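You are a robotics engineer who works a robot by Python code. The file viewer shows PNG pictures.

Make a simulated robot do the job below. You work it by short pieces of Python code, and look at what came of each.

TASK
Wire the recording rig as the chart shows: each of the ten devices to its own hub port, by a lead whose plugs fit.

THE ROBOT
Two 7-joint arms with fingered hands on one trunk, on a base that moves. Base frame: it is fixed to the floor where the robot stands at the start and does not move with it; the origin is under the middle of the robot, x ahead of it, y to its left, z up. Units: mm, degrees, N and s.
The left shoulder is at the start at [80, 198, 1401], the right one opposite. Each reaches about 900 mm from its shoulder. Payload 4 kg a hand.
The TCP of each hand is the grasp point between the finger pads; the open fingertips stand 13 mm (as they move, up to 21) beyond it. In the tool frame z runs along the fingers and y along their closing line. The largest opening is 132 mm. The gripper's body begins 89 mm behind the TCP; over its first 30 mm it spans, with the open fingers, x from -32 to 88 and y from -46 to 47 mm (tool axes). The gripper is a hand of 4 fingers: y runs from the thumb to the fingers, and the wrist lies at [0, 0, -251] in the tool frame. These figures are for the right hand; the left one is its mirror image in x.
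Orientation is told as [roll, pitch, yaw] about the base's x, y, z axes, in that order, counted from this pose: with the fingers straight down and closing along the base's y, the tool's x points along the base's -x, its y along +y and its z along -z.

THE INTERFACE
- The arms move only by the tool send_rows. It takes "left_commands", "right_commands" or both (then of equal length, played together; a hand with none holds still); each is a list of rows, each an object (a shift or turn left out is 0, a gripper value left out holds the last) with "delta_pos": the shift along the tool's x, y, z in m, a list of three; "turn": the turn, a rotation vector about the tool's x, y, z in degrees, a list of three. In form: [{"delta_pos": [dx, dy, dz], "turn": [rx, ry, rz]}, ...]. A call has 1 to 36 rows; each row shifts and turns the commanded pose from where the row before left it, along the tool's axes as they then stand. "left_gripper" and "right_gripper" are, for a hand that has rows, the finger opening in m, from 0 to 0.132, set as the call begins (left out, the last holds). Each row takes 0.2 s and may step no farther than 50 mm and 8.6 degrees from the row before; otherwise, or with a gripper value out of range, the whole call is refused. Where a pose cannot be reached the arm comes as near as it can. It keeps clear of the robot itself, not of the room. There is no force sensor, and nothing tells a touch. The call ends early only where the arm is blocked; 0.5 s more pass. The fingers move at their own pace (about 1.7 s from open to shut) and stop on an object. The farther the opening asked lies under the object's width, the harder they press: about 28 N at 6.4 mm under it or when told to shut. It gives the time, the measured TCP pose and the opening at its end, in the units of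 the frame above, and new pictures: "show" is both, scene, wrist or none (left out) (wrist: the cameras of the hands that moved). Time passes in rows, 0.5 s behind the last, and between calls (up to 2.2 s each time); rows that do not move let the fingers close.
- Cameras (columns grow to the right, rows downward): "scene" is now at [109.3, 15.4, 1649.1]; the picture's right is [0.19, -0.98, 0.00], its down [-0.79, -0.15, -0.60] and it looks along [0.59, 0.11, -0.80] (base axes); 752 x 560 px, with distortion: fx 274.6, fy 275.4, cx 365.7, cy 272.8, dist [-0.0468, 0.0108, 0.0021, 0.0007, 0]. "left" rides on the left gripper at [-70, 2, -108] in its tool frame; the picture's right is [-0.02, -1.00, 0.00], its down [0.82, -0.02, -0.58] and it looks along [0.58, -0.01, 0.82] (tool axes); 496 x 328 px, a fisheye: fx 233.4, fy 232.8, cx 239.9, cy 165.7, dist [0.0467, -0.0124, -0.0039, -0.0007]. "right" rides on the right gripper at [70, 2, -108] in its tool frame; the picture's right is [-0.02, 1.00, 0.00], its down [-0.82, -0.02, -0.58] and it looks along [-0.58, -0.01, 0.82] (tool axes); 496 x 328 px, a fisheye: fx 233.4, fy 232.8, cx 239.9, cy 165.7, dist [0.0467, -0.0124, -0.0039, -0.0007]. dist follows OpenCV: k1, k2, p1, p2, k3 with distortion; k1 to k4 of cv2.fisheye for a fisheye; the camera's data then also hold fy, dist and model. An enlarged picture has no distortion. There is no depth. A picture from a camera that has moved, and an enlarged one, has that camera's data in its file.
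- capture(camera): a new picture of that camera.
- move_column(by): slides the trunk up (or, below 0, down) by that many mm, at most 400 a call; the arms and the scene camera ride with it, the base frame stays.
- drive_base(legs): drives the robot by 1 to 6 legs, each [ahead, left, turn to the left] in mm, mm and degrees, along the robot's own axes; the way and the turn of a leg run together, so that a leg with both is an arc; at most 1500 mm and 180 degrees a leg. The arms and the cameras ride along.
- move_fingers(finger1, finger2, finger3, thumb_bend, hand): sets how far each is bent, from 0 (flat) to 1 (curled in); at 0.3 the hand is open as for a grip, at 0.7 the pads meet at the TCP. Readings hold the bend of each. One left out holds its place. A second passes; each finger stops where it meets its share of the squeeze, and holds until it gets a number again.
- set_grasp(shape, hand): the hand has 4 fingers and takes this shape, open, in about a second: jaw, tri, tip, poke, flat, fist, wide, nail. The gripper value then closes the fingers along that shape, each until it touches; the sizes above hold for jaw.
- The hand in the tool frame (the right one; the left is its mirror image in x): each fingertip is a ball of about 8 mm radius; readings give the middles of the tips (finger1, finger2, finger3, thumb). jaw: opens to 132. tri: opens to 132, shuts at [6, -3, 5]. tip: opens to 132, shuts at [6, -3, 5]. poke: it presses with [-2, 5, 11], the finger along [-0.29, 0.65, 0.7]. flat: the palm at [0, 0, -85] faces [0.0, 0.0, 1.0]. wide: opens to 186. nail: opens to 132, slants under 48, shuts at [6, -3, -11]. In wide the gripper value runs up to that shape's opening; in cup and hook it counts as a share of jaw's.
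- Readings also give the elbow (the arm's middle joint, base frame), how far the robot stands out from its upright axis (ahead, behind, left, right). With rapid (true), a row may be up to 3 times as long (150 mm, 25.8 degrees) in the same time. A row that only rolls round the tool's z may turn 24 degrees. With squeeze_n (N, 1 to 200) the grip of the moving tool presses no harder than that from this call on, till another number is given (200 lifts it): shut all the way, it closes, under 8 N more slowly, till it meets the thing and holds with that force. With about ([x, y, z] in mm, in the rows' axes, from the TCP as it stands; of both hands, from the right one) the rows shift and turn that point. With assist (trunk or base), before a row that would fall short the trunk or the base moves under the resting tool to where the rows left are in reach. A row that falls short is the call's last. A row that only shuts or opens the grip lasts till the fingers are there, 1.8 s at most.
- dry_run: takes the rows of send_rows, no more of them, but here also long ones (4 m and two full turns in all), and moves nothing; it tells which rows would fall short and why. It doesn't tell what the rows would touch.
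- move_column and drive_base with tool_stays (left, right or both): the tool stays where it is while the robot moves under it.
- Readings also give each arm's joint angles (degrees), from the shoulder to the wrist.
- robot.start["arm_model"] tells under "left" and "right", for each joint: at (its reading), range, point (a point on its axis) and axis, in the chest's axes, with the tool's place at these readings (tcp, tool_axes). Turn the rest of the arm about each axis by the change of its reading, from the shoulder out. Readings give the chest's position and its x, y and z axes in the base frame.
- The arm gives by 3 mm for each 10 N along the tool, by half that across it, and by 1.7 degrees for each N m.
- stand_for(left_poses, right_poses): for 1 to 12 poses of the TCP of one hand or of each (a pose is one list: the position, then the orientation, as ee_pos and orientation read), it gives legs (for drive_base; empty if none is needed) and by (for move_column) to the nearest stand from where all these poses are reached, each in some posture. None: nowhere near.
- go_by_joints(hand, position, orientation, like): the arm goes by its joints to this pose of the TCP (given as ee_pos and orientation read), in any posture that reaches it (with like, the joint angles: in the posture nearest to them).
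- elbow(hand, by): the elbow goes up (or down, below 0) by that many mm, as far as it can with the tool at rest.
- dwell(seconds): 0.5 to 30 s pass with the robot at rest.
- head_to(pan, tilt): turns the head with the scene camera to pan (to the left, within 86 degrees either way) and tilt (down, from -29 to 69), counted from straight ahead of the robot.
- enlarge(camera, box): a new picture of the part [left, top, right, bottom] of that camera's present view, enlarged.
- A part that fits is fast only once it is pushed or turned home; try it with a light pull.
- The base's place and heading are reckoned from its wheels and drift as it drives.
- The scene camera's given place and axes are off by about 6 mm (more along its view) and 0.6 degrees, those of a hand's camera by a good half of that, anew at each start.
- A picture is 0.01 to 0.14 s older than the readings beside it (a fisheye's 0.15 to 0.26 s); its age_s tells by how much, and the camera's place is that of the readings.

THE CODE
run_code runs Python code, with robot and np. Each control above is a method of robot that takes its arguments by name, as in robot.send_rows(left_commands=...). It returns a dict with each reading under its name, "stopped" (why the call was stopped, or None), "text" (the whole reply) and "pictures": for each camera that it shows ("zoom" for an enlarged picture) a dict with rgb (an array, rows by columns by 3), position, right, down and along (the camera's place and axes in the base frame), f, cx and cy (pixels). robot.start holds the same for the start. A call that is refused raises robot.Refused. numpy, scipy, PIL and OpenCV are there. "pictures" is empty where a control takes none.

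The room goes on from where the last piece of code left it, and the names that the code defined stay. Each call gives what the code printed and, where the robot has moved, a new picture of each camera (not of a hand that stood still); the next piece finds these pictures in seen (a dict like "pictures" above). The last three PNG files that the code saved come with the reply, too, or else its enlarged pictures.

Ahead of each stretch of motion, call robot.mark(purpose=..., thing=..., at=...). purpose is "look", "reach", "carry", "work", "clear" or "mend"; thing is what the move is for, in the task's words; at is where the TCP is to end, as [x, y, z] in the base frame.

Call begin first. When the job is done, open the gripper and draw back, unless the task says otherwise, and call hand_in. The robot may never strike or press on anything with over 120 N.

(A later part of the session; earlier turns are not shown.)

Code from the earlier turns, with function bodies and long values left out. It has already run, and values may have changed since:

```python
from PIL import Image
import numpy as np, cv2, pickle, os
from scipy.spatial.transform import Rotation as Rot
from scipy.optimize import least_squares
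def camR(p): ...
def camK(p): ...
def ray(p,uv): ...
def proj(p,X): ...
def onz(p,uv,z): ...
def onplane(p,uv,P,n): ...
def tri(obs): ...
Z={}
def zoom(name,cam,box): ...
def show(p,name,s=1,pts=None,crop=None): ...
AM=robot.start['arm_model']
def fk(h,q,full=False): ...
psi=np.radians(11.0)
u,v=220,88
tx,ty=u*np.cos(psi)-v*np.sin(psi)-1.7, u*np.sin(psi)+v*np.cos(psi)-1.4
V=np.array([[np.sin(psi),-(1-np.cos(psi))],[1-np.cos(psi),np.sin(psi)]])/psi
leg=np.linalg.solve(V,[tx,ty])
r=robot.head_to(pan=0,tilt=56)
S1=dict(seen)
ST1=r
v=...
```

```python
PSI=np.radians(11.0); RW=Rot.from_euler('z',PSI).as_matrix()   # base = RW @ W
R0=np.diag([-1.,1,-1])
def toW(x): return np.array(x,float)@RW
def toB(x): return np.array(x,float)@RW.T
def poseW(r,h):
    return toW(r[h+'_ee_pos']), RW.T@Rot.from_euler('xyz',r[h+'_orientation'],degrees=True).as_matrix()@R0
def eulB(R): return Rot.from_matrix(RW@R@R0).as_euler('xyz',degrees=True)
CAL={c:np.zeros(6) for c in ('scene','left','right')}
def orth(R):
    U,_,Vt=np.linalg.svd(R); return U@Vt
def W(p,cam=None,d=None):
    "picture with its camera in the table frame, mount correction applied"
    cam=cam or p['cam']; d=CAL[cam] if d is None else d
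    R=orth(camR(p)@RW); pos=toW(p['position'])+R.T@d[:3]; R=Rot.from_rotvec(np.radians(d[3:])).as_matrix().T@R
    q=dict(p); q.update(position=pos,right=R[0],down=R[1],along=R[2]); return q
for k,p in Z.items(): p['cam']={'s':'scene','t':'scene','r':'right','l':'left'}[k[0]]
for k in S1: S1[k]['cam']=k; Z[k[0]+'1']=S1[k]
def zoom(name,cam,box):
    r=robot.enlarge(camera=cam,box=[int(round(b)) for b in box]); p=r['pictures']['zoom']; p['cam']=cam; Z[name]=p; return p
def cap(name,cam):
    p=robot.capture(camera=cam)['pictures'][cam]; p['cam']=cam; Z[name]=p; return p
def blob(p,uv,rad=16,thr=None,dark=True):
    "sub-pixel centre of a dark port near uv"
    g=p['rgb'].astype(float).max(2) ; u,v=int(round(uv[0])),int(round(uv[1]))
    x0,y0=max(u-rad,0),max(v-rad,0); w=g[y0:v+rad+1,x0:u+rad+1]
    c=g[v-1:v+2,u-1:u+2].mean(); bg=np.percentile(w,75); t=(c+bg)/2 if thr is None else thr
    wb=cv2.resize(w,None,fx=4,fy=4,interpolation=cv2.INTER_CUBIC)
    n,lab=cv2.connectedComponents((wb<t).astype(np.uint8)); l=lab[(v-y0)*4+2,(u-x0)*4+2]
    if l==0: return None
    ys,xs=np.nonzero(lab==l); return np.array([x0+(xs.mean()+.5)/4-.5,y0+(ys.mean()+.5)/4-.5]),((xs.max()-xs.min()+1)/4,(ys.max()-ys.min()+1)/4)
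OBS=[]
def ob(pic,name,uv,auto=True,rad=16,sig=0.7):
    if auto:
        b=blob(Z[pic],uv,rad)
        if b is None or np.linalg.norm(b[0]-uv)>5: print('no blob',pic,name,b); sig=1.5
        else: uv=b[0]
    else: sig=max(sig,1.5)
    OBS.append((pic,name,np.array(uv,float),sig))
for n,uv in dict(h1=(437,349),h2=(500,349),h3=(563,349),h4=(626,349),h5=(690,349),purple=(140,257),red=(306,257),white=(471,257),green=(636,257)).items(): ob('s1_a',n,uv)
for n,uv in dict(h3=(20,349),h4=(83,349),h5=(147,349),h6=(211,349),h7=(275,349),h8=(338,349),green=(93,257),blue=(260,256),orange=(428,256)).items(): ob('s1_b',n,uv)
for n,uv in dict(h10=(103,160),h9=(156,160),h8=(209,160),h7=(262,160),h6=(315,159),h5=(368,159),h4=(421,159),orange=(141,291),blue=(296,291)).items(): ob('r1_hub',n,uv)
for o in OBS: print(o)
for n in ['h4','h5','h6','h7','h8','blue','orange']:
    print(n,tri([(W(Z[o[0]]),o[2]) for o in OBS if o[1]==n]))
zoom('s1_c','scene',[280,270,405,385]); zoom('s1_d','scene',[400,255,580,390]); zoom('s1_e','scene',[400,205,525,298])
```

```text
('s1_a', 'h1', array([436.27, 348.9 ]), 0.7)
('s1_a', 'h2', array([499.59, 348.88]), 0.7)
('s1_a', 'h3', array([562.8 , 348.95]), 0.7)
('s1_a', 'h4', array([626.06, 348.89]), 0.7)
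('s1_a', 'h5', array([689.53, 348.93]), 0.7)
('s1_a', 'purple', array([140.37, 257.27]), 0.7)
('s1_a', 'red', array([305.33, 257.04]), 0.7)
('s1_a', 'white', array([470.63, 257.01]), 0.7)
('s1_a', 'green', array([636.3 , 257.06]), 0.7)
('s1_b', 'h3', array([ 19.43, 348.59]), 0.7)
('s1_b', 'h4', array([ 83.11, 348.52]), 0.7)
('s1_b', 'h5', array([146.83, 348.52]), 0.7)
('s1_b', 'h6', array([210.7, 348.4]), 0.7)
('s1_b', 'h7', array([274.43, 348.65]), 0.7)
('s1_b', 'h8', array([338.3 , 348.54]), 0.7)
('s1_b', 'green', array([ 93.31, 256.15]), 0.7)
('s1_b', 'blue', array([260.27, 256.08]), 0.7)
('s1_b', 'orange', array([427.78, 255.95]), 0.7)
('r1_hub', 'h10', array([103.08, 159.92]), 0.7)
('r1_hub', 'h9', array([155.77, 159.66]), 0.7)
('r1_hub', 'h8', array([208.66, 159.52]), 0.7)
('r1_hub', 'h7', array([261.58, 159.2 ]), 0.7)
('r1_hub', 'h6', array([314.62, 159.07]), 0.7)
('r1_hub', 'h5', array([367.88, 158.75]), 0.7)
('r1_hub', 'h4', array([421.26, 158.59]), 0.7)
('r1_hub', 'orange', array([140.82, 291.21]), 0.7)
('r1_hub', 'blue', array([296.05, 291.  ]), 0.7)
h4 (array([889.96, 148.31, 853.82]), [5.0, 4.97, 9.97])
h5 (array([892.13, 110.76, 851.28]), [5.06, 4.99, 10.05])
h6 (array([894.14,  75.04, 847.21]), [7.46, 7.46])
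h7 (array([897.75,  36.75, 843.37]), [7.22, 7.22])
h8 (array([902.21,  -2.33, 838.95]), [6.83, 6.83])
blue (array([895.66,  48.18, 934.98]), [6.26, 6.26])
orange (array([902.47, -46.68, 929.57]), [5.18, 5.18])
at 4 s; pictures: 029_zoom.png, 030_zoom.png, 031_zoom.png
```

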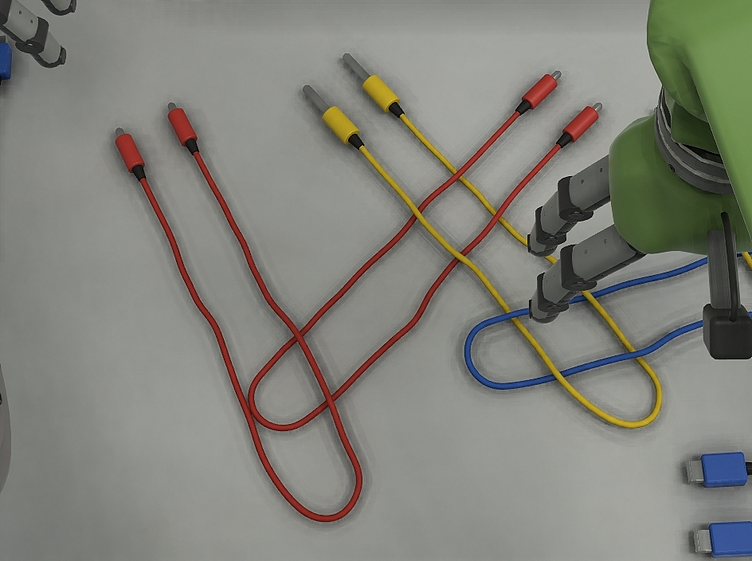

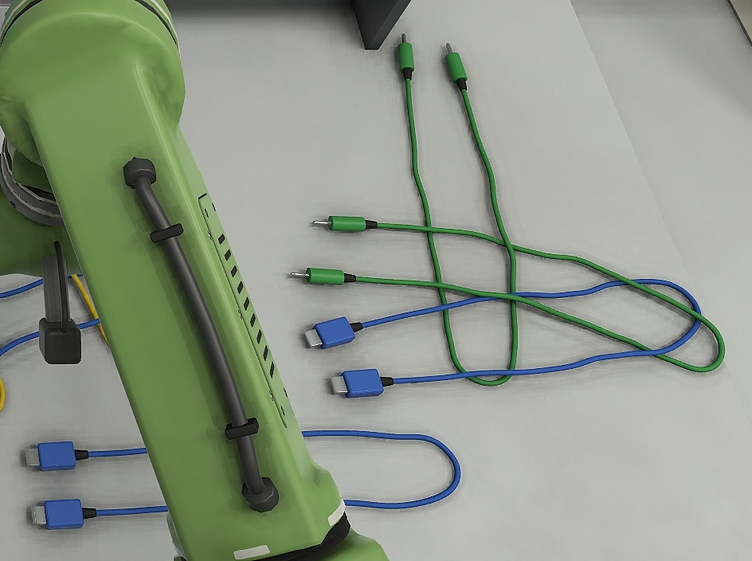

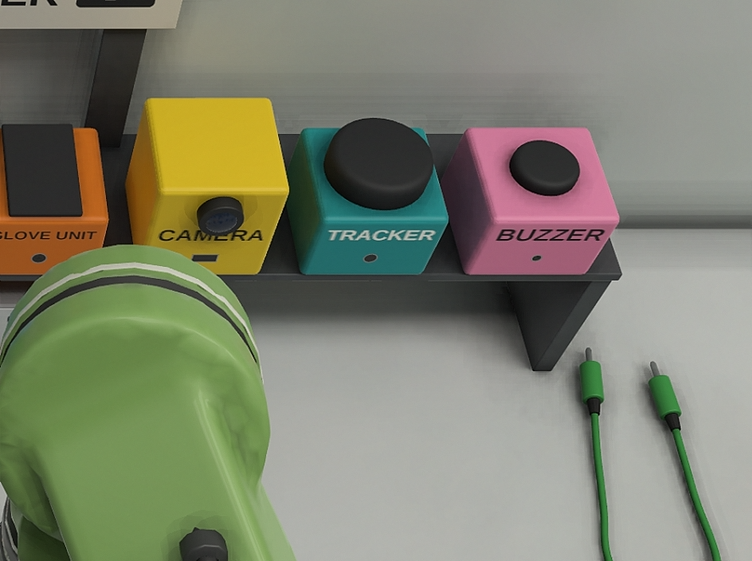

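```python
def cmask(rgb,col):
    a=rgb.astype(float)+4; R,G,B=a[...,0],a[...,1],a[...,2]
    if col=='red': return (R-np.maximum(G,B))/R-0.30
    if col=='blue': return (B-R)/B-0.33
    if col=='green': return (G-np.maximum(R,B))/G-0.25
    if col=='yellow': return (np.minimum(R,G)-B)/np.minimum(R,G)-0.35
def cblob(p,uv,col,op=5):
    m=(cmask(cv2.GaussianBlur(p['rgb'],(3,3),0),col)>0)&(p['rgb'].max(2)>28)
    m=cv2.morphologyEx(m.astype(np.uint8),cv2.MORPH_CLOSE,np.ones((3,3),np.uint8))
    m=cv2.morphologyEx(m,cv2.MORPH_OPEN,cv2.getStructuringElement(cv2.MORPH_ELLIPSE,(op,op)))
    n,lab=cv2.connectedComponents(m); l=lab[int(uv[1]),int(uv[0])]
    if l==0: return None
    mm=(lab==l).astype(np.uint8); c=max(cv2.findContours(mm,cv2.RETR_EXTERNAL,cv2.CHAIN_APPROX_NONE)[0],key=len)
    hull=cv2.convexHull(c); M=cv2.moments(hull); return np.array([M['m10'],M['m01']])/M['m00'],hull[:,0]
def obc(pic,name,uv,col,op=7):
    b=cblob(Z[pic],uv,col,op)
    if b is None or np.linalg.norm(b[0]-uv)>7: print('bad',pic,name,None if b is None else b[0]); return
    OBS.append((pic,name,b[0],1.0))
for n,uv in dict(yellow=(204,258),teal=(371,258),pink=(537,258),orange=(39,258)).items(): ob('s1_e',n,uv)
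for n,uv in dict(h10=(107,485),h9=(186,485),h8=(265,484),h7=(345,484),h6=(424,483)).items(): ob('r1_p',n,uv,rad=22 if 0 else 18)
for n,uv,c in [('R1a',(129,150),'red'),('R1b',(181,124),'red'),('Y1a',(340,124),'yellow'),('Y1b',(379,92),'yellow'),('R2a',(540,90),'red'),('R2b',(581,122),'red'),('B3a',(724,469),'blue')]: obc('s1_c',n,uv,c)
for n,uv,c in [('R1a',(42,323),'red'),('R1b',(113,285),'red'),('Y1a',(319,291),'yellow'),('Y1b',(397,240),'yellow')]: obc('l1_r',n,uv,c)
for n,uv,c in [('R2a',(394,308),'red'),('R2b',(333,264),'red')]: obc('r1_p',n,uv,c)
for n,uv,c in [('B1a',(53,476),'blue'),('B1b',(122,467),'blue')]: obc('s1_a',n,uv,c)
for n,uv,c in [('B1a',(146,250),'blue'),('B1b',(344,219),'blue')]: obc('l1_b',n,uv,c)
for n,uv,c in [('G1a',(347,224),'green'),('G1b',(325,276),'green'),('B4a',(334,332),'blue'),('B4b',(363,382),'blue'),('B3a',(57,455),'blue'),('B3b',(63,514),'blue')]: obc('s1_d',n,uv,c)
zoom('r1_q','right',[30,70,100,160]); zoom('r1_s','right',[415,160,480,220]); zoom('r1_t','right',[165,0,245,55])
```

```text
at 4 s; pictures: 032_zoom.png, 033_zoom.png, 034_zoom.png
```

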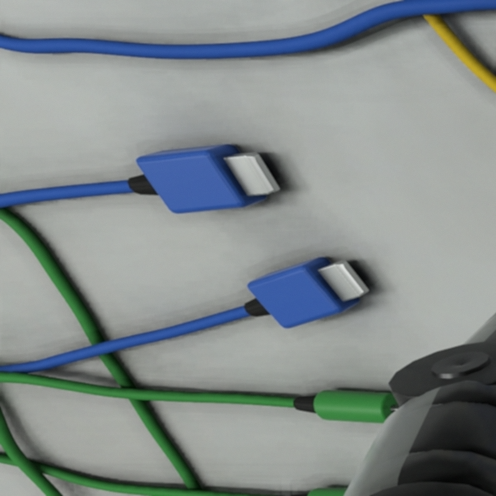

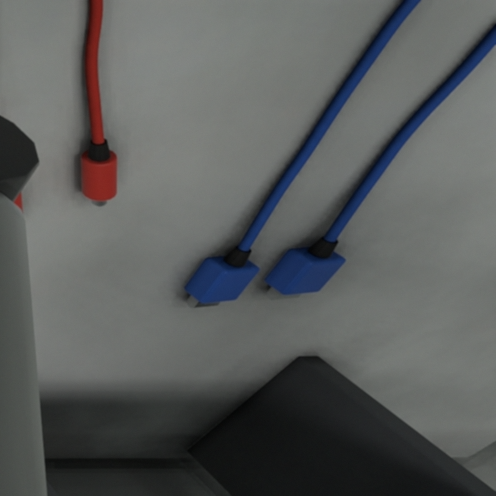

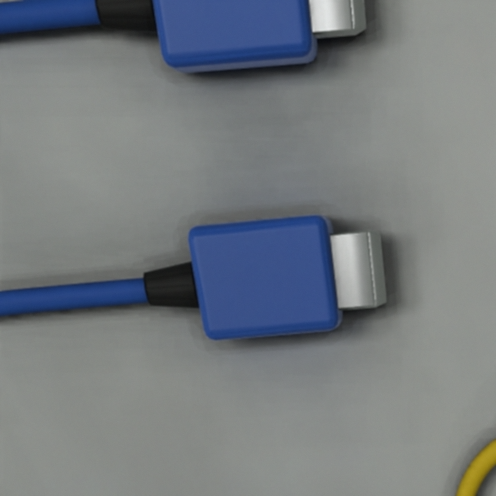

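```python
for n,uv,c in [('B4b',(198,179),'blue'),('B4a',(294,292),'blue')]: obc('r1_q',n,uv,c,9)
for n,uv,c in [('R1a',(99,176),'red'),('B1b',(222,279),'blue'),('B1a',(305,271),'blue')]: obc('r1_s',n,uv,c,9)
obc('r1_t','B3a',(265,277),'blue',9)
DEV=['grey','purple','red','white','green','blue','orange','yellow','teal','pink']
HP={'R':5.8,'Y':7.5,'B':5.5,'G':5.3}
PGRP={}   # picture -> pose group (pictures from one standstill share a small pose error)
def grp(pic): return PGRP.get(pic,pic.split('_')[0])
RIG=dict(hub=np.array([895,258,850,0,38.]),table=820.)
PTS={}
def hubp(hb,i):
    a=np.radians(hb[3]); return hb[:3]+(i-1)*hb[4]*np.array([np.sin(a),-np.cos(a),0])
def bundle(verbose=True,gs=(0.25,0.06)):
    names=sorted({o[1] for o in OBS if not(o[1][0]=='h' and o[1][1:].isdigit())})
    groups=sorted({grp(o[0]) for o in OBS}); cams=['scene','left','right']
    x0=[CAL[c] for c in cams]+[RIG['hub'],[RIG['table']]]
    for n in names:
        if n not in PTS:
            o=[o for o in OBS if o[1]==n][0]; PTS[n]=onz(W(Z[o[0]]),o[2],940 if n in DEV else 826)
        x0.append(PTS[n])
    x0.append(np.zeros(6*len(groups))); x0=np.concatenate(x0); k0=24; k1=k0+3*len(names)
    bypic={}
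    for o in OBS: bypic.setdefault(o[0],[]).append(o)
    def res(x,det=False):
        hb=x[18:23]; tz=x[23]; P={n:x[k0+3*i:k0+3*i+3] for i,n in enumerate(names)}
        for i in range(1,11): P['h%d'%i]=hubp(hb,i)
        out=[];D=[]
        for pic,oo in bypic.items():
            p=Z[pic]; ci=cams.index(p['cam']); gi=groups.index(grp(pic))
            q=W(p,d=x[6*ci:6*ci+6]+x[k1+6*gi:k1+6*gi+6])
            e=proj(q,[P[o[1]] for o in oo]).reshape(-1,2)-np.array([o[2] for o in oo])
            out.append((e/np.array([o[3] for o in oo])[:,None]).ravel())
            if det: D+=[(pic,o[1],ee) for o,ee in zip(oo,e)]
        if det: return D
        out+=[x[0:6]/[4,4,7,.6,.6,.6],x[6:12]/[2.5,2.5,4,.35,.35,.35],x[12:18]/[2.5,2.5,4,.35,.35,.35]]
        out.append(x[k1:]/np.tile([gs[0]]*3+[gs[1]]*3,len(groups)))
        out.append([(P[n][2]-tz-HP[n[0]])/0.8 for n in names if n[0] in HP])
        dv=[n for n in names if n in DEV]; a=np.radians(hb[3])
        dz=np.array([P[n][2] for n in dv]); du=np.array([P[n][0]*np.cos(a)+P[n][1]*np.sin(a) for n in dv])
        out+=[(dz-dz.mean())/0.3,(du-du.mean())/0.3]
        return np.concatenate([np.ravel(o) for o in out])
    s=least_squares(res,x0,loss='soft_l1',f_scale=2.0,x_scale='jac'); x=s.x
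    sd=np.sqrt(np.diag(np.linalg.pinv(s.jac.T@s.jac)))
    for i,c in enumerate(cams): CAL[c]=x[6*i:6*i+6].copy()
    RIG['hub']=x[18:23].copy(); RIG['table']=x[23]
    for i,n in enumerate(names): PTS[n]=x[k0+3*i:k0+3*i+3].copy()
    for i in range(1,11): PTS['h%d'%i]=hubp(RIG['hub'],i)
    RIG['gerr']={g:x[k1+6*i:k1+6*i+6] for i,g in enumerate(groups)}
    if verbose:
        for i,c in enumerate(cams): print(c,CAL[c],'+-',sd[6*i:6*i+6])
        print('hub',RIG['hub'],'+-',sd[18:23],'table %.2f +- %.2f'%(x[23],sd[23]))
        D=res(x,True); print('rms px',np.sqrt(np.mean([d[2]@d[2] for d in D]))); print([(d[0],d[1],d[2].round(1)) for d in D if np.linalg.norm(d[2])>2.5])
    return s
s=bundle()
for n in PTS: print(n,PTS[n])
```

```text
scene [-2.    1.42 -1.13 -0.46 -0.44  0.57] +- [3.14 3.44 4.64 0.26 0.22 0.22]
left [ 0.11  0.24 -0.48  0.03  0.24  0.  ] +- [2.27 2.26 2.79 0.34 0.28 0.26]
right [-0.64  0.46  1.17 -0.16 -0.14 -0.07] +- [2.12 2.14 2.46 0.25 0.15 0.2 ]
hub [887.22 267.74 850.53  -0.77  37.94] +- [2.97 2.27 3.4  0.27 0.26] table 821.33 +- 3.14
rms px 0.27459659449750246
[]
B1a [814.62 490.91 826.77]
B1b [820.43 451.42 826.8 ]
B3a [528.48 -44.42 826.83]
B3b [488.79 -45.2  826.83]
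B4a [ 618.69 -265.63  826.9 ]
B4b [ 579.42 -277.03  826.93]
G1a [ 709.58 -297.79  826.63]
G1b [ 664.24 -269.25  826.63]
R1a [745.84 344.27 827.51]
R1b [765.71 310.65 827.47]
R2a [791.15  59.3  827.06]
R2b [764.75  31.44 827.07]
Y1a [765.55 199.91 828.67]
Y1b [790.9  172.99 828.28]
blue [884.25  50.92 938.29]
green [885.48 142.75 938.27]
orange [883.02 -40.95 938.28]
pink [ 879.29 -316.43  938.28]
purple [889.22 418.82 938.29]
red [888.   326.7  938.31]
teal [ 880.54 -224.68  938.29]
white [886.74 234.66 938.3 ]
yellow [ 881.81 -132.96  938.31]
h1 [887.22 267.74 850.53]
h2 [886.71 229.8  850.53]
h3 [886.2  191.87 850.53]
h4 [885.69 153.94 850.53]
h5 [885.17 116.   850.53]
h6 [884.66  78.07 850.53]
h7 [884.15  40.13 850.53]
h8 [883.64   2.2  850.53]
h9 [883.13 -35.74 850.53]
h10 [882.62 -73.67 850.53]
at 4 s; pictures: none, as the robot has not moved
```

```python
from scipy.spatial.transform import Slerp
from scipy.interpolate import CubicSpline
ST=dict(ST1)
def upd(r):
    for k,v in r.items():
        if k not in('pictures',): ST[k]=v
    return r
def pose(h): return poseW(ST,h)
def ori(h,yaw,tilt,top=False,roll=0):
    "fingers lean forward by tilt (from straight down) toward heading yaw; top: hand camera on the forward/upper side"
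    spin=0 if ((h=='right')!=top) else 180
    return (Rot.from_euler('z',yaw,degrees=True)*Rot.from_euler('x',roll,degrees=True)*Rot.from_euler('y',-tilt,degrees=True)*Rot.from_euler('z',spin,degrees=True)).as_matrix()@R0
def rows_from(poses):
    out=[]
    for (P0,Ra),(P1,Rb) in zip(poses[:-1],poses[1:]):
        out.append(dict(delta_pos=[float(x) for x in Ra.T@(P1-P0)/1000],turn=[float(x) for x in np.degrees(Rot.from_matrix(Ra.T@Rb).as_rotvec())]))
    return out
def path(wps,step=40,astep=7,ease=True,rnd=25,n=None):
    "poses along way points, corners rounded, eased at both ends"
    Ps=[np.array(w[0],float) for w in wps]; Rs=Rot.from_matrix([w[1] for w in wps])
    c=[max(np.linalg.norm(Ps[i+1]-Ps[i])/step,np.degrees((Rs[i].inv()*Rs[i+1]).magnitude())/astep,1e-3) for i in range(len(Ps)-1)]
    s=np.r_[0,np.cumsum(c)]; sl=Slerp(s,Rs); A=np.array(Ps)
    def lin(t): return np.array([np.interp(t,s,A[:,k]) for k in range(3)])
    def pos(t):
        for i in range(1,len(s)-1):
            w=min(rnd/step,c[i-1]/2,c[i]/2)
            if w>0 and abs(t-s[i])<w:
                a=(t-s[i]+w)/(2*w); return (1-a)**2*lin(s[i]-w)+2*a*(1-a)*A[i]+a*a*lin(s[i]+w)
        return lin(t)
    N=n or max(1,int(np.ceil(s[-1]+(1.5 if ease and s[-1]>1.5 else 0))))
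    w=np.ones(N)
    if ease and N>=4: w[0]=0.55;w[-1]=0.35;w[-2]=0.75
    t=np.r_[0,np.cumsum(w)]/w.sum()*s[-1]; t[-1]=s[-1]
    return [(pos(x),sl(x).as_matrix()) for x in t]
def brief(r,hs=('left','right')):
    print('t',r['time'],'stopped',r['stopped'])
    for h in hs:
        P,R=poseW(r,h); z=R[:,2]
        print(h,'P',P,'tilt %.1f'%np.degrees(np.arccos(-z[2])),'w',r[h+'_grip_width'],'q',r[h+'_joint angles']); print('   tips',r[h+'_fingertips'],'bend',r[h+'_bend'])
def mark(purpose,thing,P): robot.mark(purpose=purpose,thing=thing,at=[float(round(x,1)) for x in toB(P)])
def send(L=None,Rr=None,gl=None,gr=None,**kw):
    n=max(len(L or []),len(Rr or [])); z=dict(delta_pos=[0,0,0],turn=[0,0,0])
    for k in range(0,n,36):
        a={}
        if L is not None: a['left_commands']=(L+[z]*n)[:n][k:k+36]
        if Rr is not None: a['right_commands']=(Rr+[z]*n)[:n][k:k+36]
        if k==0 and gl is not None: a['left_gripper']=gl/1000
        if k==0 and gr is not None: a['right_gripper']=gr/1000
        r=upd(robot.send_rows(**a,**kw))
        if r['stopped']: print('STOPPED',r['stopped']); break
    return r
def go(h,wps,g=None,step=40,astep=7,rnd=25,n=None,quiet=False,**kw):
    rows=rows_from(path([pose(h)]+wps,step,astep,rnd=rnd,n=n))
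    r=send(L=rows,gl=g,**kw) if h=='left' else send(Rr=rows,gr=g,**kw)
    if not quiet: brief(r,[h])
    return r
q=W(Z['r1_p'])
for uv in [(77,254),(161,221)]: print(onz(q,cblob(q,uv,'yellow',9)[0],829))
print('yellow tips/front/back/relief',[onz(q,uv,829) for uv in [(127,319),(97,277),(60,229),(47,214),(207,287),(178,245),(145,197),(133,182)]])
q=W(Z['r1_t']); print('blue',[onz(q,uv,831) for uv in [(190,228),(329,215),(339,328),(208,340)]],[onz(q,uv,828) for uv in [(332,234),(381,233),(386,305),(338,309),(145,289)]])
mark('reach','plug of a yellow lead',[650,-70,950])
r=go('right',[(np.array([650,-70,950.]),ori('right',15,15))],g=30,n=7)
```

```text
[754.14 -74.18 829.  ]
[737.84 -38.59 829.  ]
yellow tips/front/back/relief [array([792.88, -57.59, 829.  ]), array([767.6 , -67.89, 829.  ]), array([740.98, -79.83, 829.  ]), array([733.1 , -83.93, 829.  ]), array([774.46, -21.68, 829.  ]), array([750.61, -32.62, 829.  ]), array([725.47, -44.11, 829.  ]), array([718.02, -48.16, 829.  ])]
blue [array([520.56, -56.34, 831.  ]), array([519.3 , -30.89, 831.  ]), array([536.69, -30.61, 831.  ]), array([537.98, -55.72, 831.  ])] [array([522.13, -30.89, 828.  ]), array([522.22, -21.85, 828.  ]), array([533.4 , -21.65, 828.  ]), array([533.8 , -30.82, 828.  ]), array([529.68, -66.93, 828.  ])]
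t 6.9 stopped None
right P [650.69 -70.55 950.8 ] tilt 14.8 w 30.3 q [-5.0, -31.9, 50.8, 93.7, 44.2, -121.0, -57.7]
   tips [[18.2, 23.3, 4.8], [-17.5, 22.9, 4.3], [-18.5, -23.2, 5.2], [18.2, -22.6, 5.5]] bend [0.61, 0.61, 0.61, 0.6]
at 7 s; pictures: scene, right
```

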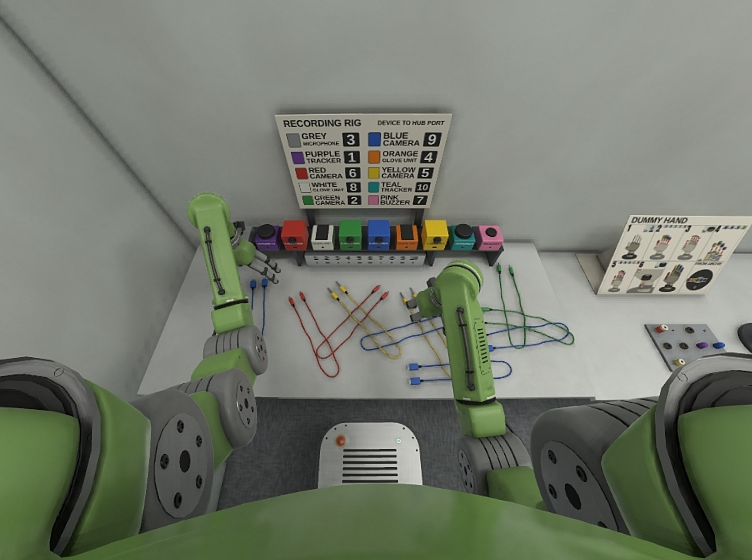

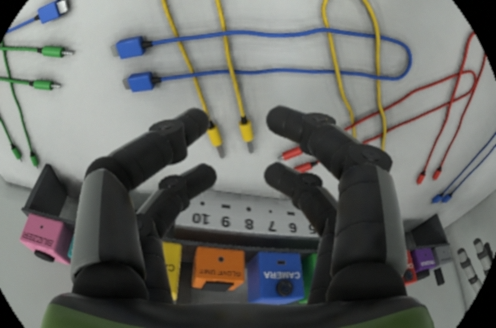

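```python
def keep(tag,cams=('scene','left','right')):
    for c in cams:
        if c in seen: p=dict(seen[c]); p['cam']=c; Z[c[0]+str(tag)]=p
keep(2)
def T(p,h,P=None,R=None):
    "picture with its camera in the tool frame"
    if P is None: P,R=pose(h)
    q=W(p); q=dict(q); q.update(position=R.T@(q['position']-P),right=R.T@q['right'],down=R.T@q['down'],along=R.T@q['along']); return q
p=zoom('r2_f','right',[250,90,400,240]); q=T(p,'right'); print(q['position'],q['along'])
tips=np.array(ST['right_fingertips'])
show(p,'a.png',2,proj(q,tips))
# finger plane x=18 drawn as a y-z map
def planemap(q,org,e1,e2,r1,r2,s=6):
    a,b=np.meshgrid(np.arange(r1[0],r1[1],1/s),np.arange(r2[0],r2[1],1/s))
    X=np.array(org)+a[...,None]*np.array(e1)+b[...,None]*np.array(e2)
    uv=proj(q,X.reshape(-1,3)).reshape(a.shape+(2,)).astype(np.float32)
    return cv2.remap(np.ascontiguousarray(q['rgb']),uv[...,0],uv[...,1],cv2.INTER_CUBIC)
im=planemap(T(Z['r2'],'right'),[18,0,0],[0,1,0],[0,0,1],(-80,80),(-100,25),6)
im=np.clip(im.astype(float)*2,0,255).astype(np.uint8)
for y in range(-80,80,10): cv2.line(im,((y+80)*6,0),((y+80)*6,750),(255,0,255) if y==0 else (90,120,255),1)
for z in range(-100,25,10): cv2.line(im,(0,(z+100)*6),(960,(z+100)*6),(255,0,255) if z==0 else (90,120,255),1)
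Image.fromarray(im).save('b.png')
```

```text
[  69.56    2.45 -106.6 ] [-0.58 -0.02  0.82]
at 7 s; pictures: a.png, b.png
```

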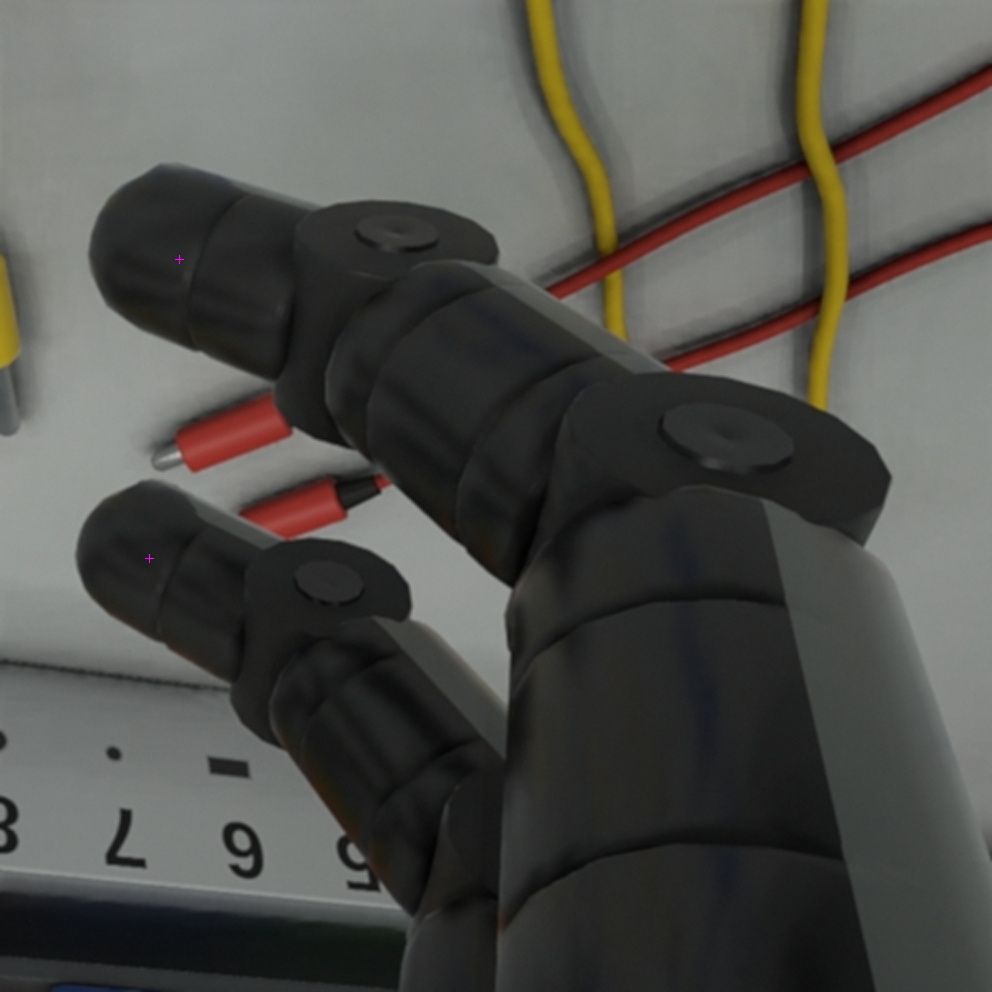

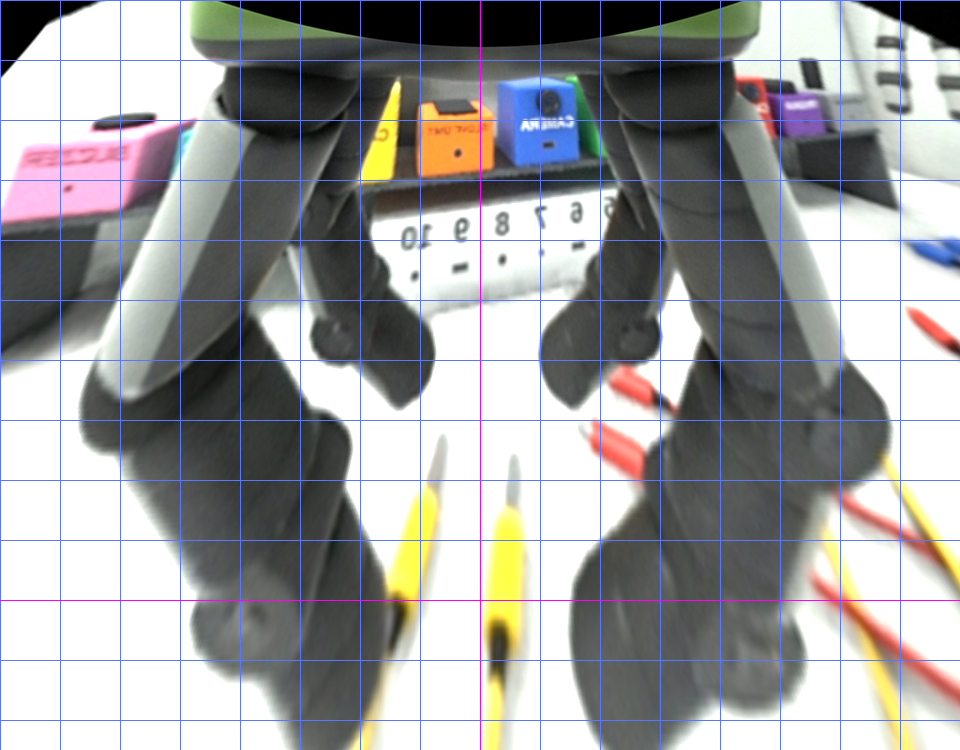

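```python
q=T(Z['r2_f'],'right')
q2=dict(q); q2['position']=q['position']+[36,0,0]
X,e=tri([(q,(199,116)),(q2,(164,290.5))]); print('distal joint cap',X,e)
print('middle cap',onplane(q,(363.5,217.5),[X[0]+1,0,0],[1,0,0]))
for t,uvs in [(0,[(45,126),(85,82),(75,165)]),(1,[(38,275),(72,240),(60,310)])]:
    c=tips[t]
    for uv in uvs:
        o,d=ray(q,uv); print(t,uv,np.linalg.norm(np.cross(c-o,d)))
def chest():
    return toW(ST['chest position']), RW.T@np.array(ST['chest axes']).T
def ik(h,P,R,q0=None,dz=0,wq=0.01):
    C,A=chest(); C=C+[0,0,dz]; Pc=A.T@(P-C); Rc=A.T@R
    q0=np.array(ST[h+'_joint angles'] if q0 is None else q0,float); rg=np.array(AM[h]['range'])
    def f(q):
        p,r=fk(h,q); return np.r_[p-Pc,3*np.degrees(Rot.from_matrix(r.T@Rc).as_rotvec()),wq*(q-q0)]
    s=least_squares(f,np.clip(q0,rg[:,0]+.1,rg[:,1]-.1),bounds=(rg[:,0],rg[:,1])); return s.x,np.linalg.norm(s.fun[:6])
C,A=chest(); P,R=pose('right'); p,r_=fk('right',ST['right_joint angles']); print(C,C+A@p-P)
for nm,P,yaw in [('h10',(866,-74,850),0),('h1',(866,268,850),0),('pink',(866,-316,938),0),('grey',(866,510,938),0),('B3',(490,-45,830),90),('B4',(600,-270,830),100),('G2',(860,-420,830),0),('R2',(780,45,830),-45),('B2',(660,-150,830),-80),('B1',(815,490,830),0),('R1',(750,340,830),20)]:
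    for h in ('right','left'):
        q0=None if h=='right' else [17,0,40,80,-50,130,10]
        for dz in (0,-100):
            qq,e=ik(h,np.array(P,float),ori(h,yaw,20),q0,dz); print(nm,h,dz,qq.round(0),round(e,1))
```

```text
distal joint cap [ 27.74  37.54 -11.75] [0.08, 0.08]
middle cap [ 28.74  47.28 -44.03]
0 (45, 126) 8.39375444328532
0 (85, 82) 8.817822858355242
0 (75, 165) 7.183698302740481
1 (38, 275) 8.11980771822505
1 (72, 240) 8.628740617136563
1 (60, 310) 7.703081589183299
[ 215.6    85.12 1401.5 ] [-1.2  -0.36  2.3 ]
h10 right 0 [ -5.  18.  20.  50.  21. -81. -62.] 0.0
h10 right -100 [  -5.   14.   32.   59.   30. -102.  -54.] 0.0
h10 left 0 [ -28.   76.  -26.    2. -164.   26.   89.] 67.7
h10 left -100 [ -25.   85.  -26.    2. -164.   43.   81.] 81.4
h1 right 0 [-37.  61. -12.  19.  -1. -53. -31.] 33.7
h1 right -100 [-38.  70. -12.  19.   6. -71. -27.] 5.4
h1 left 0 [   7.    4.   61.    2. -164.   47.   51.] 57.3
h1 left -100 [   9.  -11.   87.    2. -164.   56.   48.] 73.0
pink right 0 [ 22.  25.  23.  50.  37. -96. -84.] 0.0
pink right -100 [  22.   25.   33.   55.   46. -115.  -73.] 0.0
pink left 0 [ -43.   73.  -12.    4. -164.   27.  102.] 130.6
pink left -100 [ -42.   86.  -19.    2. -164.   33.  100.] 121.5
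grey right 0 [-50.  69. -12.  19.  -4. -45. -23.] 122.2
grey right -100 [-51.  77. -12.  19.  -0. -56. -21.] 99.8
grey left 0 [  32.   15.   60.    2. -164.   63.   25.] 57.3
grey left -100 [  34.    6.   80.    2. -164.   72.   24.] 74.0
B3 right 0 [   5.  -41.   30.  101.   56. -112. -148.] 0.0
B3 right -100 [   5.  -46.   40.  113.   72. -136. -128.] 0.0
B3 left 0 [ -44.  -37.   95.    2. -164.   58. -169.] 144.3
B3 left -100 [ -40.  -55.   95.   35. -164.   72. -172.] 173.7
B4 right 0 [  37.    4.   13.   76.   66. -138. -172.] 0.0
B4 right -100 [  37.  -12.   50.   66.   90. -164. -147.] 0.0
B4 left 0 [ -54.   76.  -26.    2. -164.   48. -147.] 130.3
B4 left -100 [ -51.   83.  -26.    2. -164.   62. -151.] 136.1
G2 right 0 [  32.   59.  -12.   19.   28.  -55. -115.] 10.8
G2 right -100 [ 32.  41.  11.  38.  37. -87. -99.] 0.0
G2 left 0 [ -48.   63.  -12.   13. -164.   20.  109.] 213.0
G2 left -100 [ -48.   70.  -12.   10. -164.   24.  107.] 181.7
R2 right 0 [-27.  17.  20.  48.   9. -95.  13.] 0.0
R2 right -100 [ -27.   10.   35.   56.   20. -116.   18.] 0.0
R2 left 0 [ -16.    0.   64.    2. -164.   52.   29.] 40.4
R2 left -100 [ -14.  -15.   89.    2. -164.   60.   27.] 56.5
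B2 right 0 [  -8.  -16.   37.   69.   15. -110.   33.] 0.0
B2 right -100 [  -8.  -24.   56.   73.   26. -129.   39.] 0.0
B2 left 0 [ -40.   15.   48.    2. -164.   56.   17.] 35.2
B2 left -100 [ -38.   -2.   77.    2. -164.   65.   15.] 53.4
B1 right 0 [-52.  61. -12.  19.  -7. -39. -20.] 124.7
B1 right -100 [-53.  68. -12.  19.  -3. -51. -18.] 90.4
B1 left 0 [  31.   10.   54.    2. -164.   53.   26.] 38.9
B1 left -100 [  33.   -7.   81.    2. -164.   62.   24.] 56.1
R1 right 0 [-48.  59. -12.  19.   2. -54. -41.] 8.6
R1 right -100 [-48.  39.  13.  38.  16. -87. -35.] 0.0
R1 left 0 [  4.  -1.  15.  81. 148.  90.  80.] 0.0
R1 left -100 [  4.  -1.  18.  95. 137. 114.  67.] 0.0
at 7 s; pictures: none, as the robot has not moved
```

```python
r=upd(robot.set_grasp(shape='wide',hand='right')); brief(r,['right'])
r=upd(robot.move_fingers(finger2=0.61,finger3=0.61,hand='right')); brief(r,['right'])
```

```text
t 7.8 stopped None
right P [650.69 -70.55 950.9 ] tilt 14.8 w 150.3 q [-5.0, -31.9, 50.8, 93.6, 44.2, -121.0, -57.7]
   tips [[18.3, 100.5, -11.2], [-17.8, 100.5, -10.7], [-18.0, -100.4, -10.6], [17.9, -94.8, -7.9]] bend [0.05, 0.05, 0.05, 0.33]
t 9.1 stopped None
right P [650.69 -70.55 950.8 ] tilt 14.8 w 183.9 q [-5.0, -31.9, 50.8, 93.6, 44.2, -121.0, -57.7]
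   tips [[18.3, 100.5, -11.2], [-17.9, 43.9, 10.1], [-18.2, -44.3, 9.5], [18.1, -99.4, -13.0]] bend [0.04, 0.47, 0.47, 0.0]
at 9 s; pictures: scene, right
```

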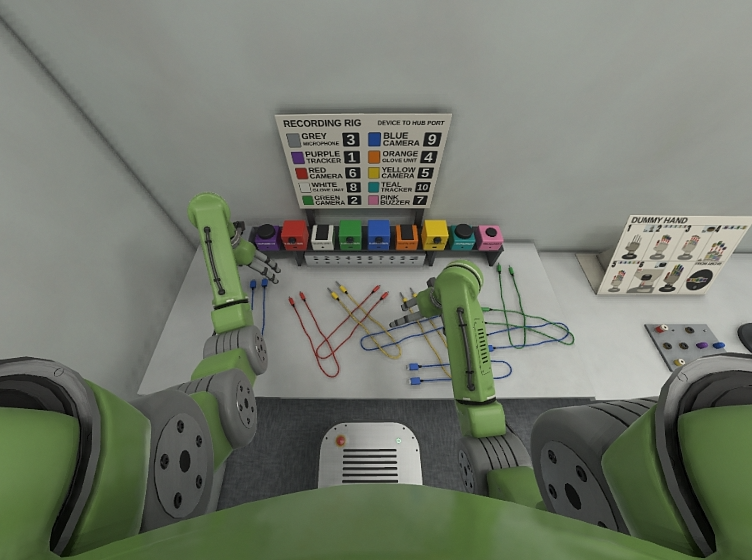

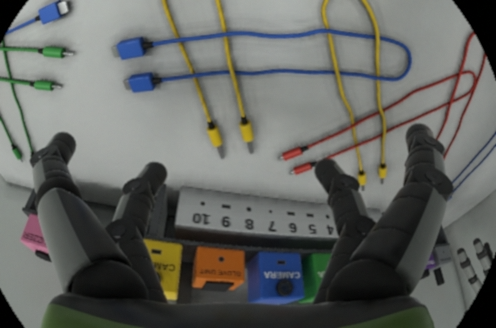

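```python
r=robot.capture(camera='right'); print(r['text']); print(r.keys())
p=r['pictures']['right']; p['cam']='right'; Z['r2']=p; show(p,'a.png',2)
print(open('now.json').read()[:1500])
```

```text
taken
dict_keys(['stopped', 'text', 'taken', 'pictures'])
{"scene": "pics/040_scene", "right": "pics/040_right", "left": "pics/040_left"}
at 9 s; pictures: a.png
```

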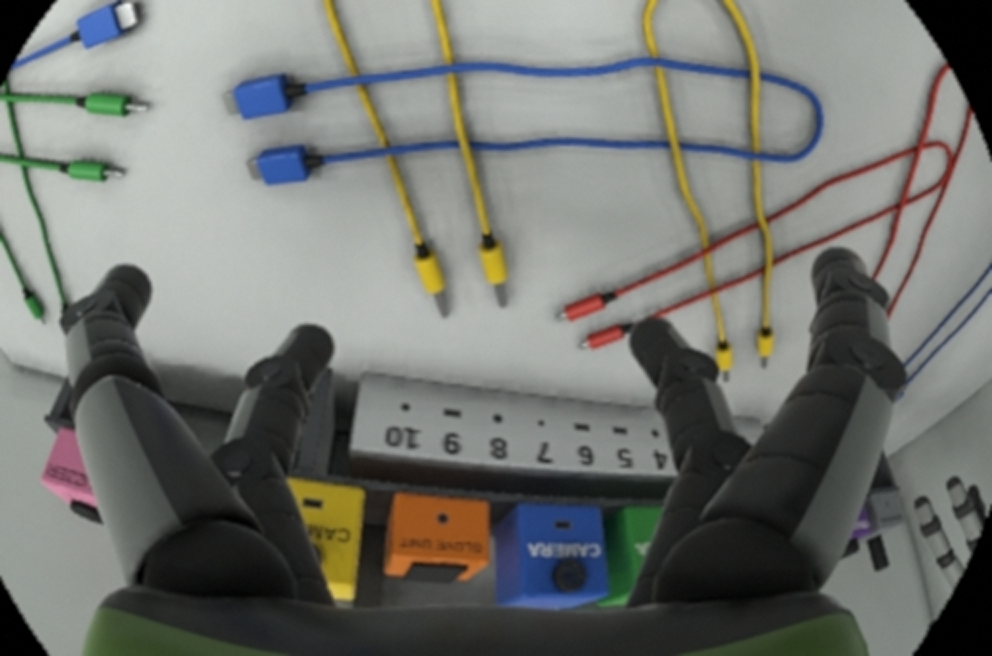

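```python
zoom('r2_hub','right',[185,190,335,275]); zoom('r2_b','right',[105,30,170,100]); zoom('r2_y','right',[195,108,270,165])
```

```text
at 9 s; pictures: 042_zoom.png, 043_zoom.png, 044_zoom.png
```

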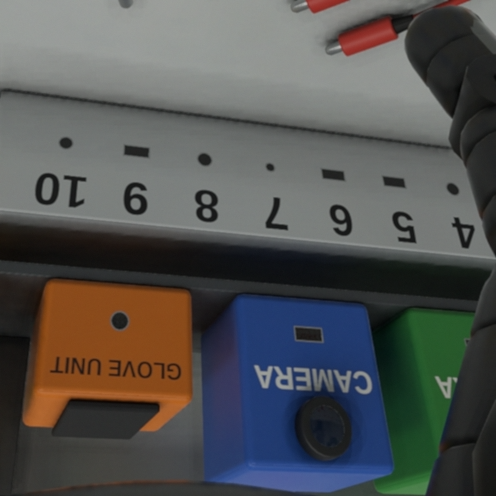

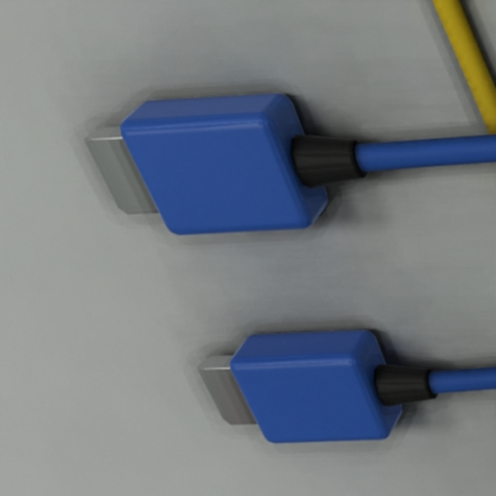

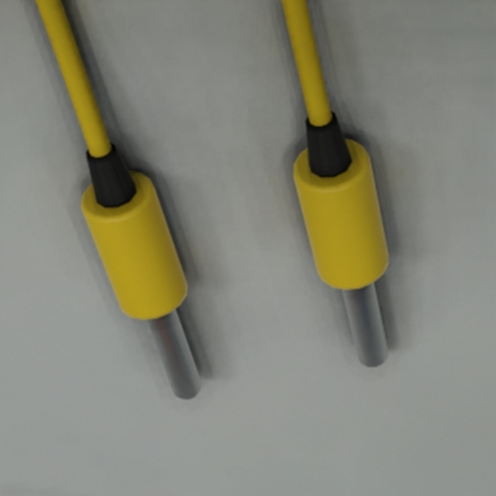

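```python
zoom('r2_r','right',[272,135,325,185]); zoom('r2_g','right',[30,0,85,98]); zoom('r2_d','right',[140,190,250,275])
```

```text
at 9 s; pictures: 045_zoom.png, 046_zoom.png, 047_zoom.png
```

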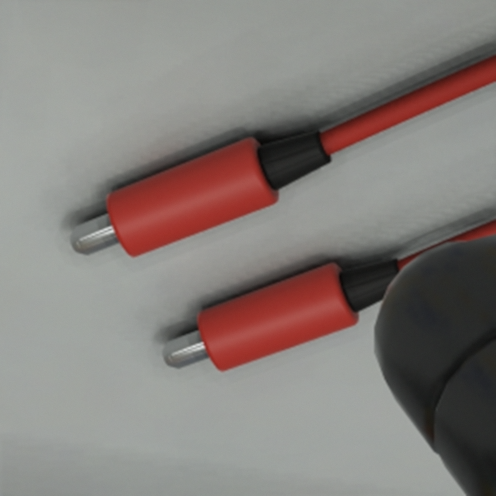

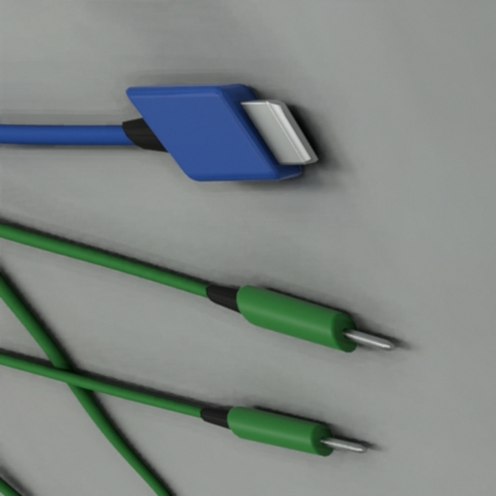

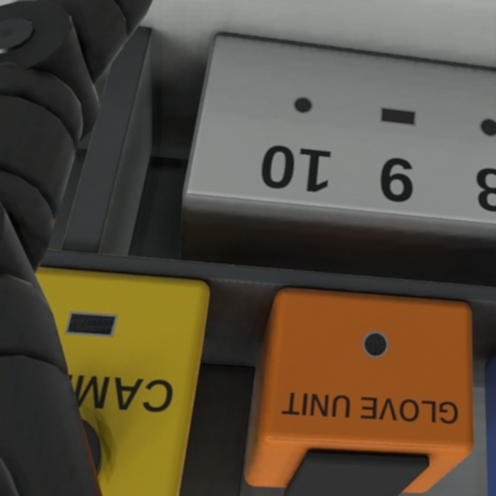

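```python
from scipy.ndimage import map_coordinates, gaussian_filter
from scipy.spatial import ConvexHull
for n,uv in dict(h10=(66,143),h9=(136,151),h8=(204,159),h7=(270,167),h6=(333,174),h5=(394,182),h4=(453,188),orange=(119,321),blue=(308,334)).items(): ob('r2_hub',n,uv,rad=18)
for n,uv in dict(h10=(303,104),h9=(398,116),orange=(375,344),yellow=(91,324)).items(): ob('r2_d',n,uv,rad=30)
for n,uv,c in [('R2b',(192,196),'red'),('R2a',(278,316),'red')]: obc('r2_r',n,uv,c,9)
for n,uv,c in [('Y2a',(134,246),'yellow'),('Y2b',(341,216),'yellow')]: obc('r2_y',n,uv,c,9)
for n,uv,c in [('Y2a',(77,254),'yellow'),('Y2b',(161,221),'yellow')]: obc('r1_p',n,uv,c,9)
for n,uv,c in [('G1b',(297,318),'green'),('G1a',(280,431),'green')]: obc('r2_g',n,uv,c,9)
s=bundle()
COL=dict(R='red',B='blue',G='green',Y='yellow')
DIM=dict(B=[26,18,10,1.5],Y=[28,14,14,1.],R=[26,11,11,1.],G=[26,10,10,1.])
_sph=np.array([[np.cos(a)*np.cos(b),np.sin(a)*np.cos(b),np.sin(b)] for a in np.linspace(0,np.pi/2,4) for b in np.linspace(0,np.pi/2,4)])
def bodypts(k,dim=None):
    L,w,h,rr=DIM[k] if dim is None else dim
    if k=='B':
        return np.concatenate([(np.array([L/2-rr,w/2-rr,h/2-rr])+rr*_sph)*[a,b,c] for a in(1,-1) for b in(1,-1) for c in(1,-1)])
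    an=np.linspace(0,2*np.pi,48,endpoint=False)
    return np.concatenate([np.c_[np.full(48,sg*(L/2-rr+rr*np.sin(b))),(w/2-rr+rr*np.cos(b))*np.cos(an),(w/2-rr+rr*np.cos(b))*np.sin(an)] for sg in(1,-1) for b in np.linspace(0,np.pi/2,4)])
def plugR(yaw,pitch=0,roll=0): return Rot.from_euler('ZYX',[yaw,-pitch,roll],degrees=True).as_matrix()   # pitch>0: tip up
def chroma(p,k):
    a=p['rgb'].astype(float); R,G,B=a[...,0],a[...,1],a[...,2]
    c={'R':R-(G+B)/2,'B':B-(R+G)/2,'G':G-(R+B)/2,'Y':(R+G)/2-B}[k]
    return gaussian_filter(c,0.7)
def hullof(q,X):
    uv=proj(q,X); h=ConvexHull(uv); return uv[h.vertices],h.equations,h.vertices
def edges(q,k,C,Rp,dim=None,search=10,occ=None,step=4):
    X=C+bodypts(k,dim)@Rp.T; poly,eq,vi=hullof(q,X); ch=chroma(q,k); H_,W_=ch.shape
    pp=np.vstack([poly,poly[:1]]); XX=np.vstack([X[vi],X[vi[:1]]]); sl=np.r_[0,np.cumsum(np.linalg.norm(np.diff(pp,axis=0),axis=1))]
    t=np.arange(0,sl[-1],step); pts=np.c_[np.interp(t,sl,pp[:,0]),np.interp(t,sl,pp[:,1])]; P3=np.c_[[np.interp(t,sl,XX[:,j]) for j in range(3)]].T
    tg=np.roll(pts,-1,0)-np.roll(pts,1,0); nr=np.c_[tg[:,1],-tg[:,0]]; nr/=np.linalg.norm(nr,axis=1)[:,None]
    if ((pts-pts.mean(0))*nr).sum()<0: nr=-nr
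    ds=np.arange(-search-3,search+3.01,0.25); out=[]
    inner=np.median(map_coordinates(ch,[pts[:,1]-6*nr[:,1],pts[:,0]-6*nr[:,0]],order=1))
    for a,n_,x3 in zip(pts,nr,P3):
        if not(4<a[0]<W_-5 and 4<a[1]<H_-5): continue
        if occ is not None and occ(q['position'],x3): continue
        v=map_coordinates(ch,[a[1]+ds*n_[1],a[0]+ds*n_[0]],order=1,mode='nearest')
        g=v[:-16]-v[16:]; i=int(np.argmax(g)); 
        if g[i]<0.25*abs(inner) or g[i]<5 or v[i+16]>0.55*v[i]: continue
        mid=(v[i]+v[i+16])/2; j=i+int(np.argmax(v[i:i+17]<mid))
        d=ds[j-1]+0.25*(v[j-1]-mid)/max(v[j-1]-v[j],1e-6); out.append(a+d*n_)
    return np.array(out).reshape(-1,2)
def sdist(q,k,C,Rp,E,dim=None):
    poly,eq,_=hullof(q,C+bodypts(k,dim)@Rp.T); return (E@eq[:,:2].T+eq[:,2]).max(1)
def draw(q,k,C,Rp,name,E=None,s=2,extra=None,dim=None):
    im=cv2.resize(np.ascontiguousarray(q['rgb']),None,fx=s,fy=s,interpolation=cv2.INTER_CUBIC)
    poly=hullof(q,C+bodypts(k,dim)@Rp.T)[0]; cv2.polylines(im,[((poly+.5)*s*8-4).astype(np.int32)],True,(255,255,255),1,cv2.LINE_AA,3)
    if E is not None:
        for e in E: cv2.circle(im,tuple(((e+.5)*s-.5).round().astype(int)),1,(255,0,255),-1)
    if name: Image.fromarray(im).save(name)
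    return im
def fitdims(k,items):
    # items: (centre guess, yaw, [pics])
    x=np.r_[DIM[k],np.concatenate([np.r_[c,y] for c,y,_ in items])]
    def dm(x): return [x[0],x[1],x[2] if k=='B' else x[1],x[3]]
    for search in (14,8,4):
        E=[[(W(Z[p]),edges(W(Z[p]),k,x[4+4*i:7+4*i],plugR(x[7+4*i]),dm(x),search)) for p in it[2]] for i,it in enumerate(items)]
        def f(x):
            o=[sdist(q,k,x[4+4*i:7+4*i],plugR(x[7+4*i]),e,dm(x)) for i in range(len(items)) for q,e in E[i] if len(e)]
            o.append([(x[6+4*i]-RIG['table']-dm(x)[2]/2)*10 for i in range(len(items))]); o.append([(x[3]-1.2)*1,(x[2]-dm(x)[2])])
            return np.concatenate(o)
        s=least_squares(f,x,loss='cauchy',f_scale=1.0,diff_step=None); x=s.x
    print(k,np.array(dm(x)),x[4:].reshape(-1,4),np.median(abs(s.fun))); return x,dm(x),E
tz=RIG['table']; q=W(Z['r2_b'])
x,d,E=fitdims('B',[(onz(q,(226,163),tz+5),-82,['r2_b']),(onz(q,(316,387),tz+5),-80,['r2_b']),(PTS['B3a'],90,['r1_t'])]); DIM['B']=d
draw(q,'B',x[4:7],plugR(x[7]),'a.png',E[0][0][1])
x,d,E=fitdims('Y',[(PTS['Y2a'],24,['r2_y']),(PTS['Y2b'],25,['r2_y'])]); DIM['Y']=d
draw(W(Z['r2_y']),'Y',x[4:7],plugR(x[7]),'b.png',E[0][0][1]); xY=x
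x,d,E=fitdims('R',[(PTS['R2b'],-47,['r2_r']),(PTS['R2a'],-47,['r2_r'])]); DIM['R']=d; xR=x
x,d,E=fitdims('G',[(PTS['G1b'],88,['r2_g']),(PTS['G1a'],88,['r2_g'])]); DIM['G']=d; xG=x
draw(W(Z['r2_g']),'G',x[4:7],plugR(x[7]),'c.png',E[0][0][1]);
```

```text
scene [-1.61  0.92 -1.12 -0.47 -0.36  0.52] +- [2.91 3.21 4.65 0.22 0.19 0.2 ]
left [ 0.45 -2.66  0.59  0.24  0.21 -0.03] +- [2.15 1.97 2.29 0.34 0.27 0.24]
right [-2.62  0.52  4.06 -0.16 -0.18 -0.07] +- [2.02 1.71 2.2  0.21 0.14 0.17]
hub [890.49 267.05 846.36  -0.7   38.14] +- [1.86 1.99 2.48 0.24 0.22] table 817.11 +- 2.30
rms px 0.34744765806177996
[]
B [26.03 18.21 11.73  2.26] [[ 658.71 -176.32  822.99  -73.78]
 [ 697.4  -165.8   822.97  -74.3 ]
 [ 530.47  -47.7   816.47   92.77]] 0.2613310180950066
Y [26.75 13.75 13.75  1.37] [[757.18 -77.4  824.01  24.12]
 [740.77 -41.41 823.96  24.23]] 0.1906648180155932
R [24.36 11.44 11.44 -0.11] [[767.35  29.25 822.83 -44.45]
 [793.67  57.31 822.82 -43.93]] 0.14838735317948704
G [26.8  11.31 11.31  0.89] [[ 667.08 -272.08  822.76   85.14]
 [ 712.59 -300.7   822.77   87.6 ]] 0.1652068481269282
at 9 s; pictures: a.png, b.png, c.png
```

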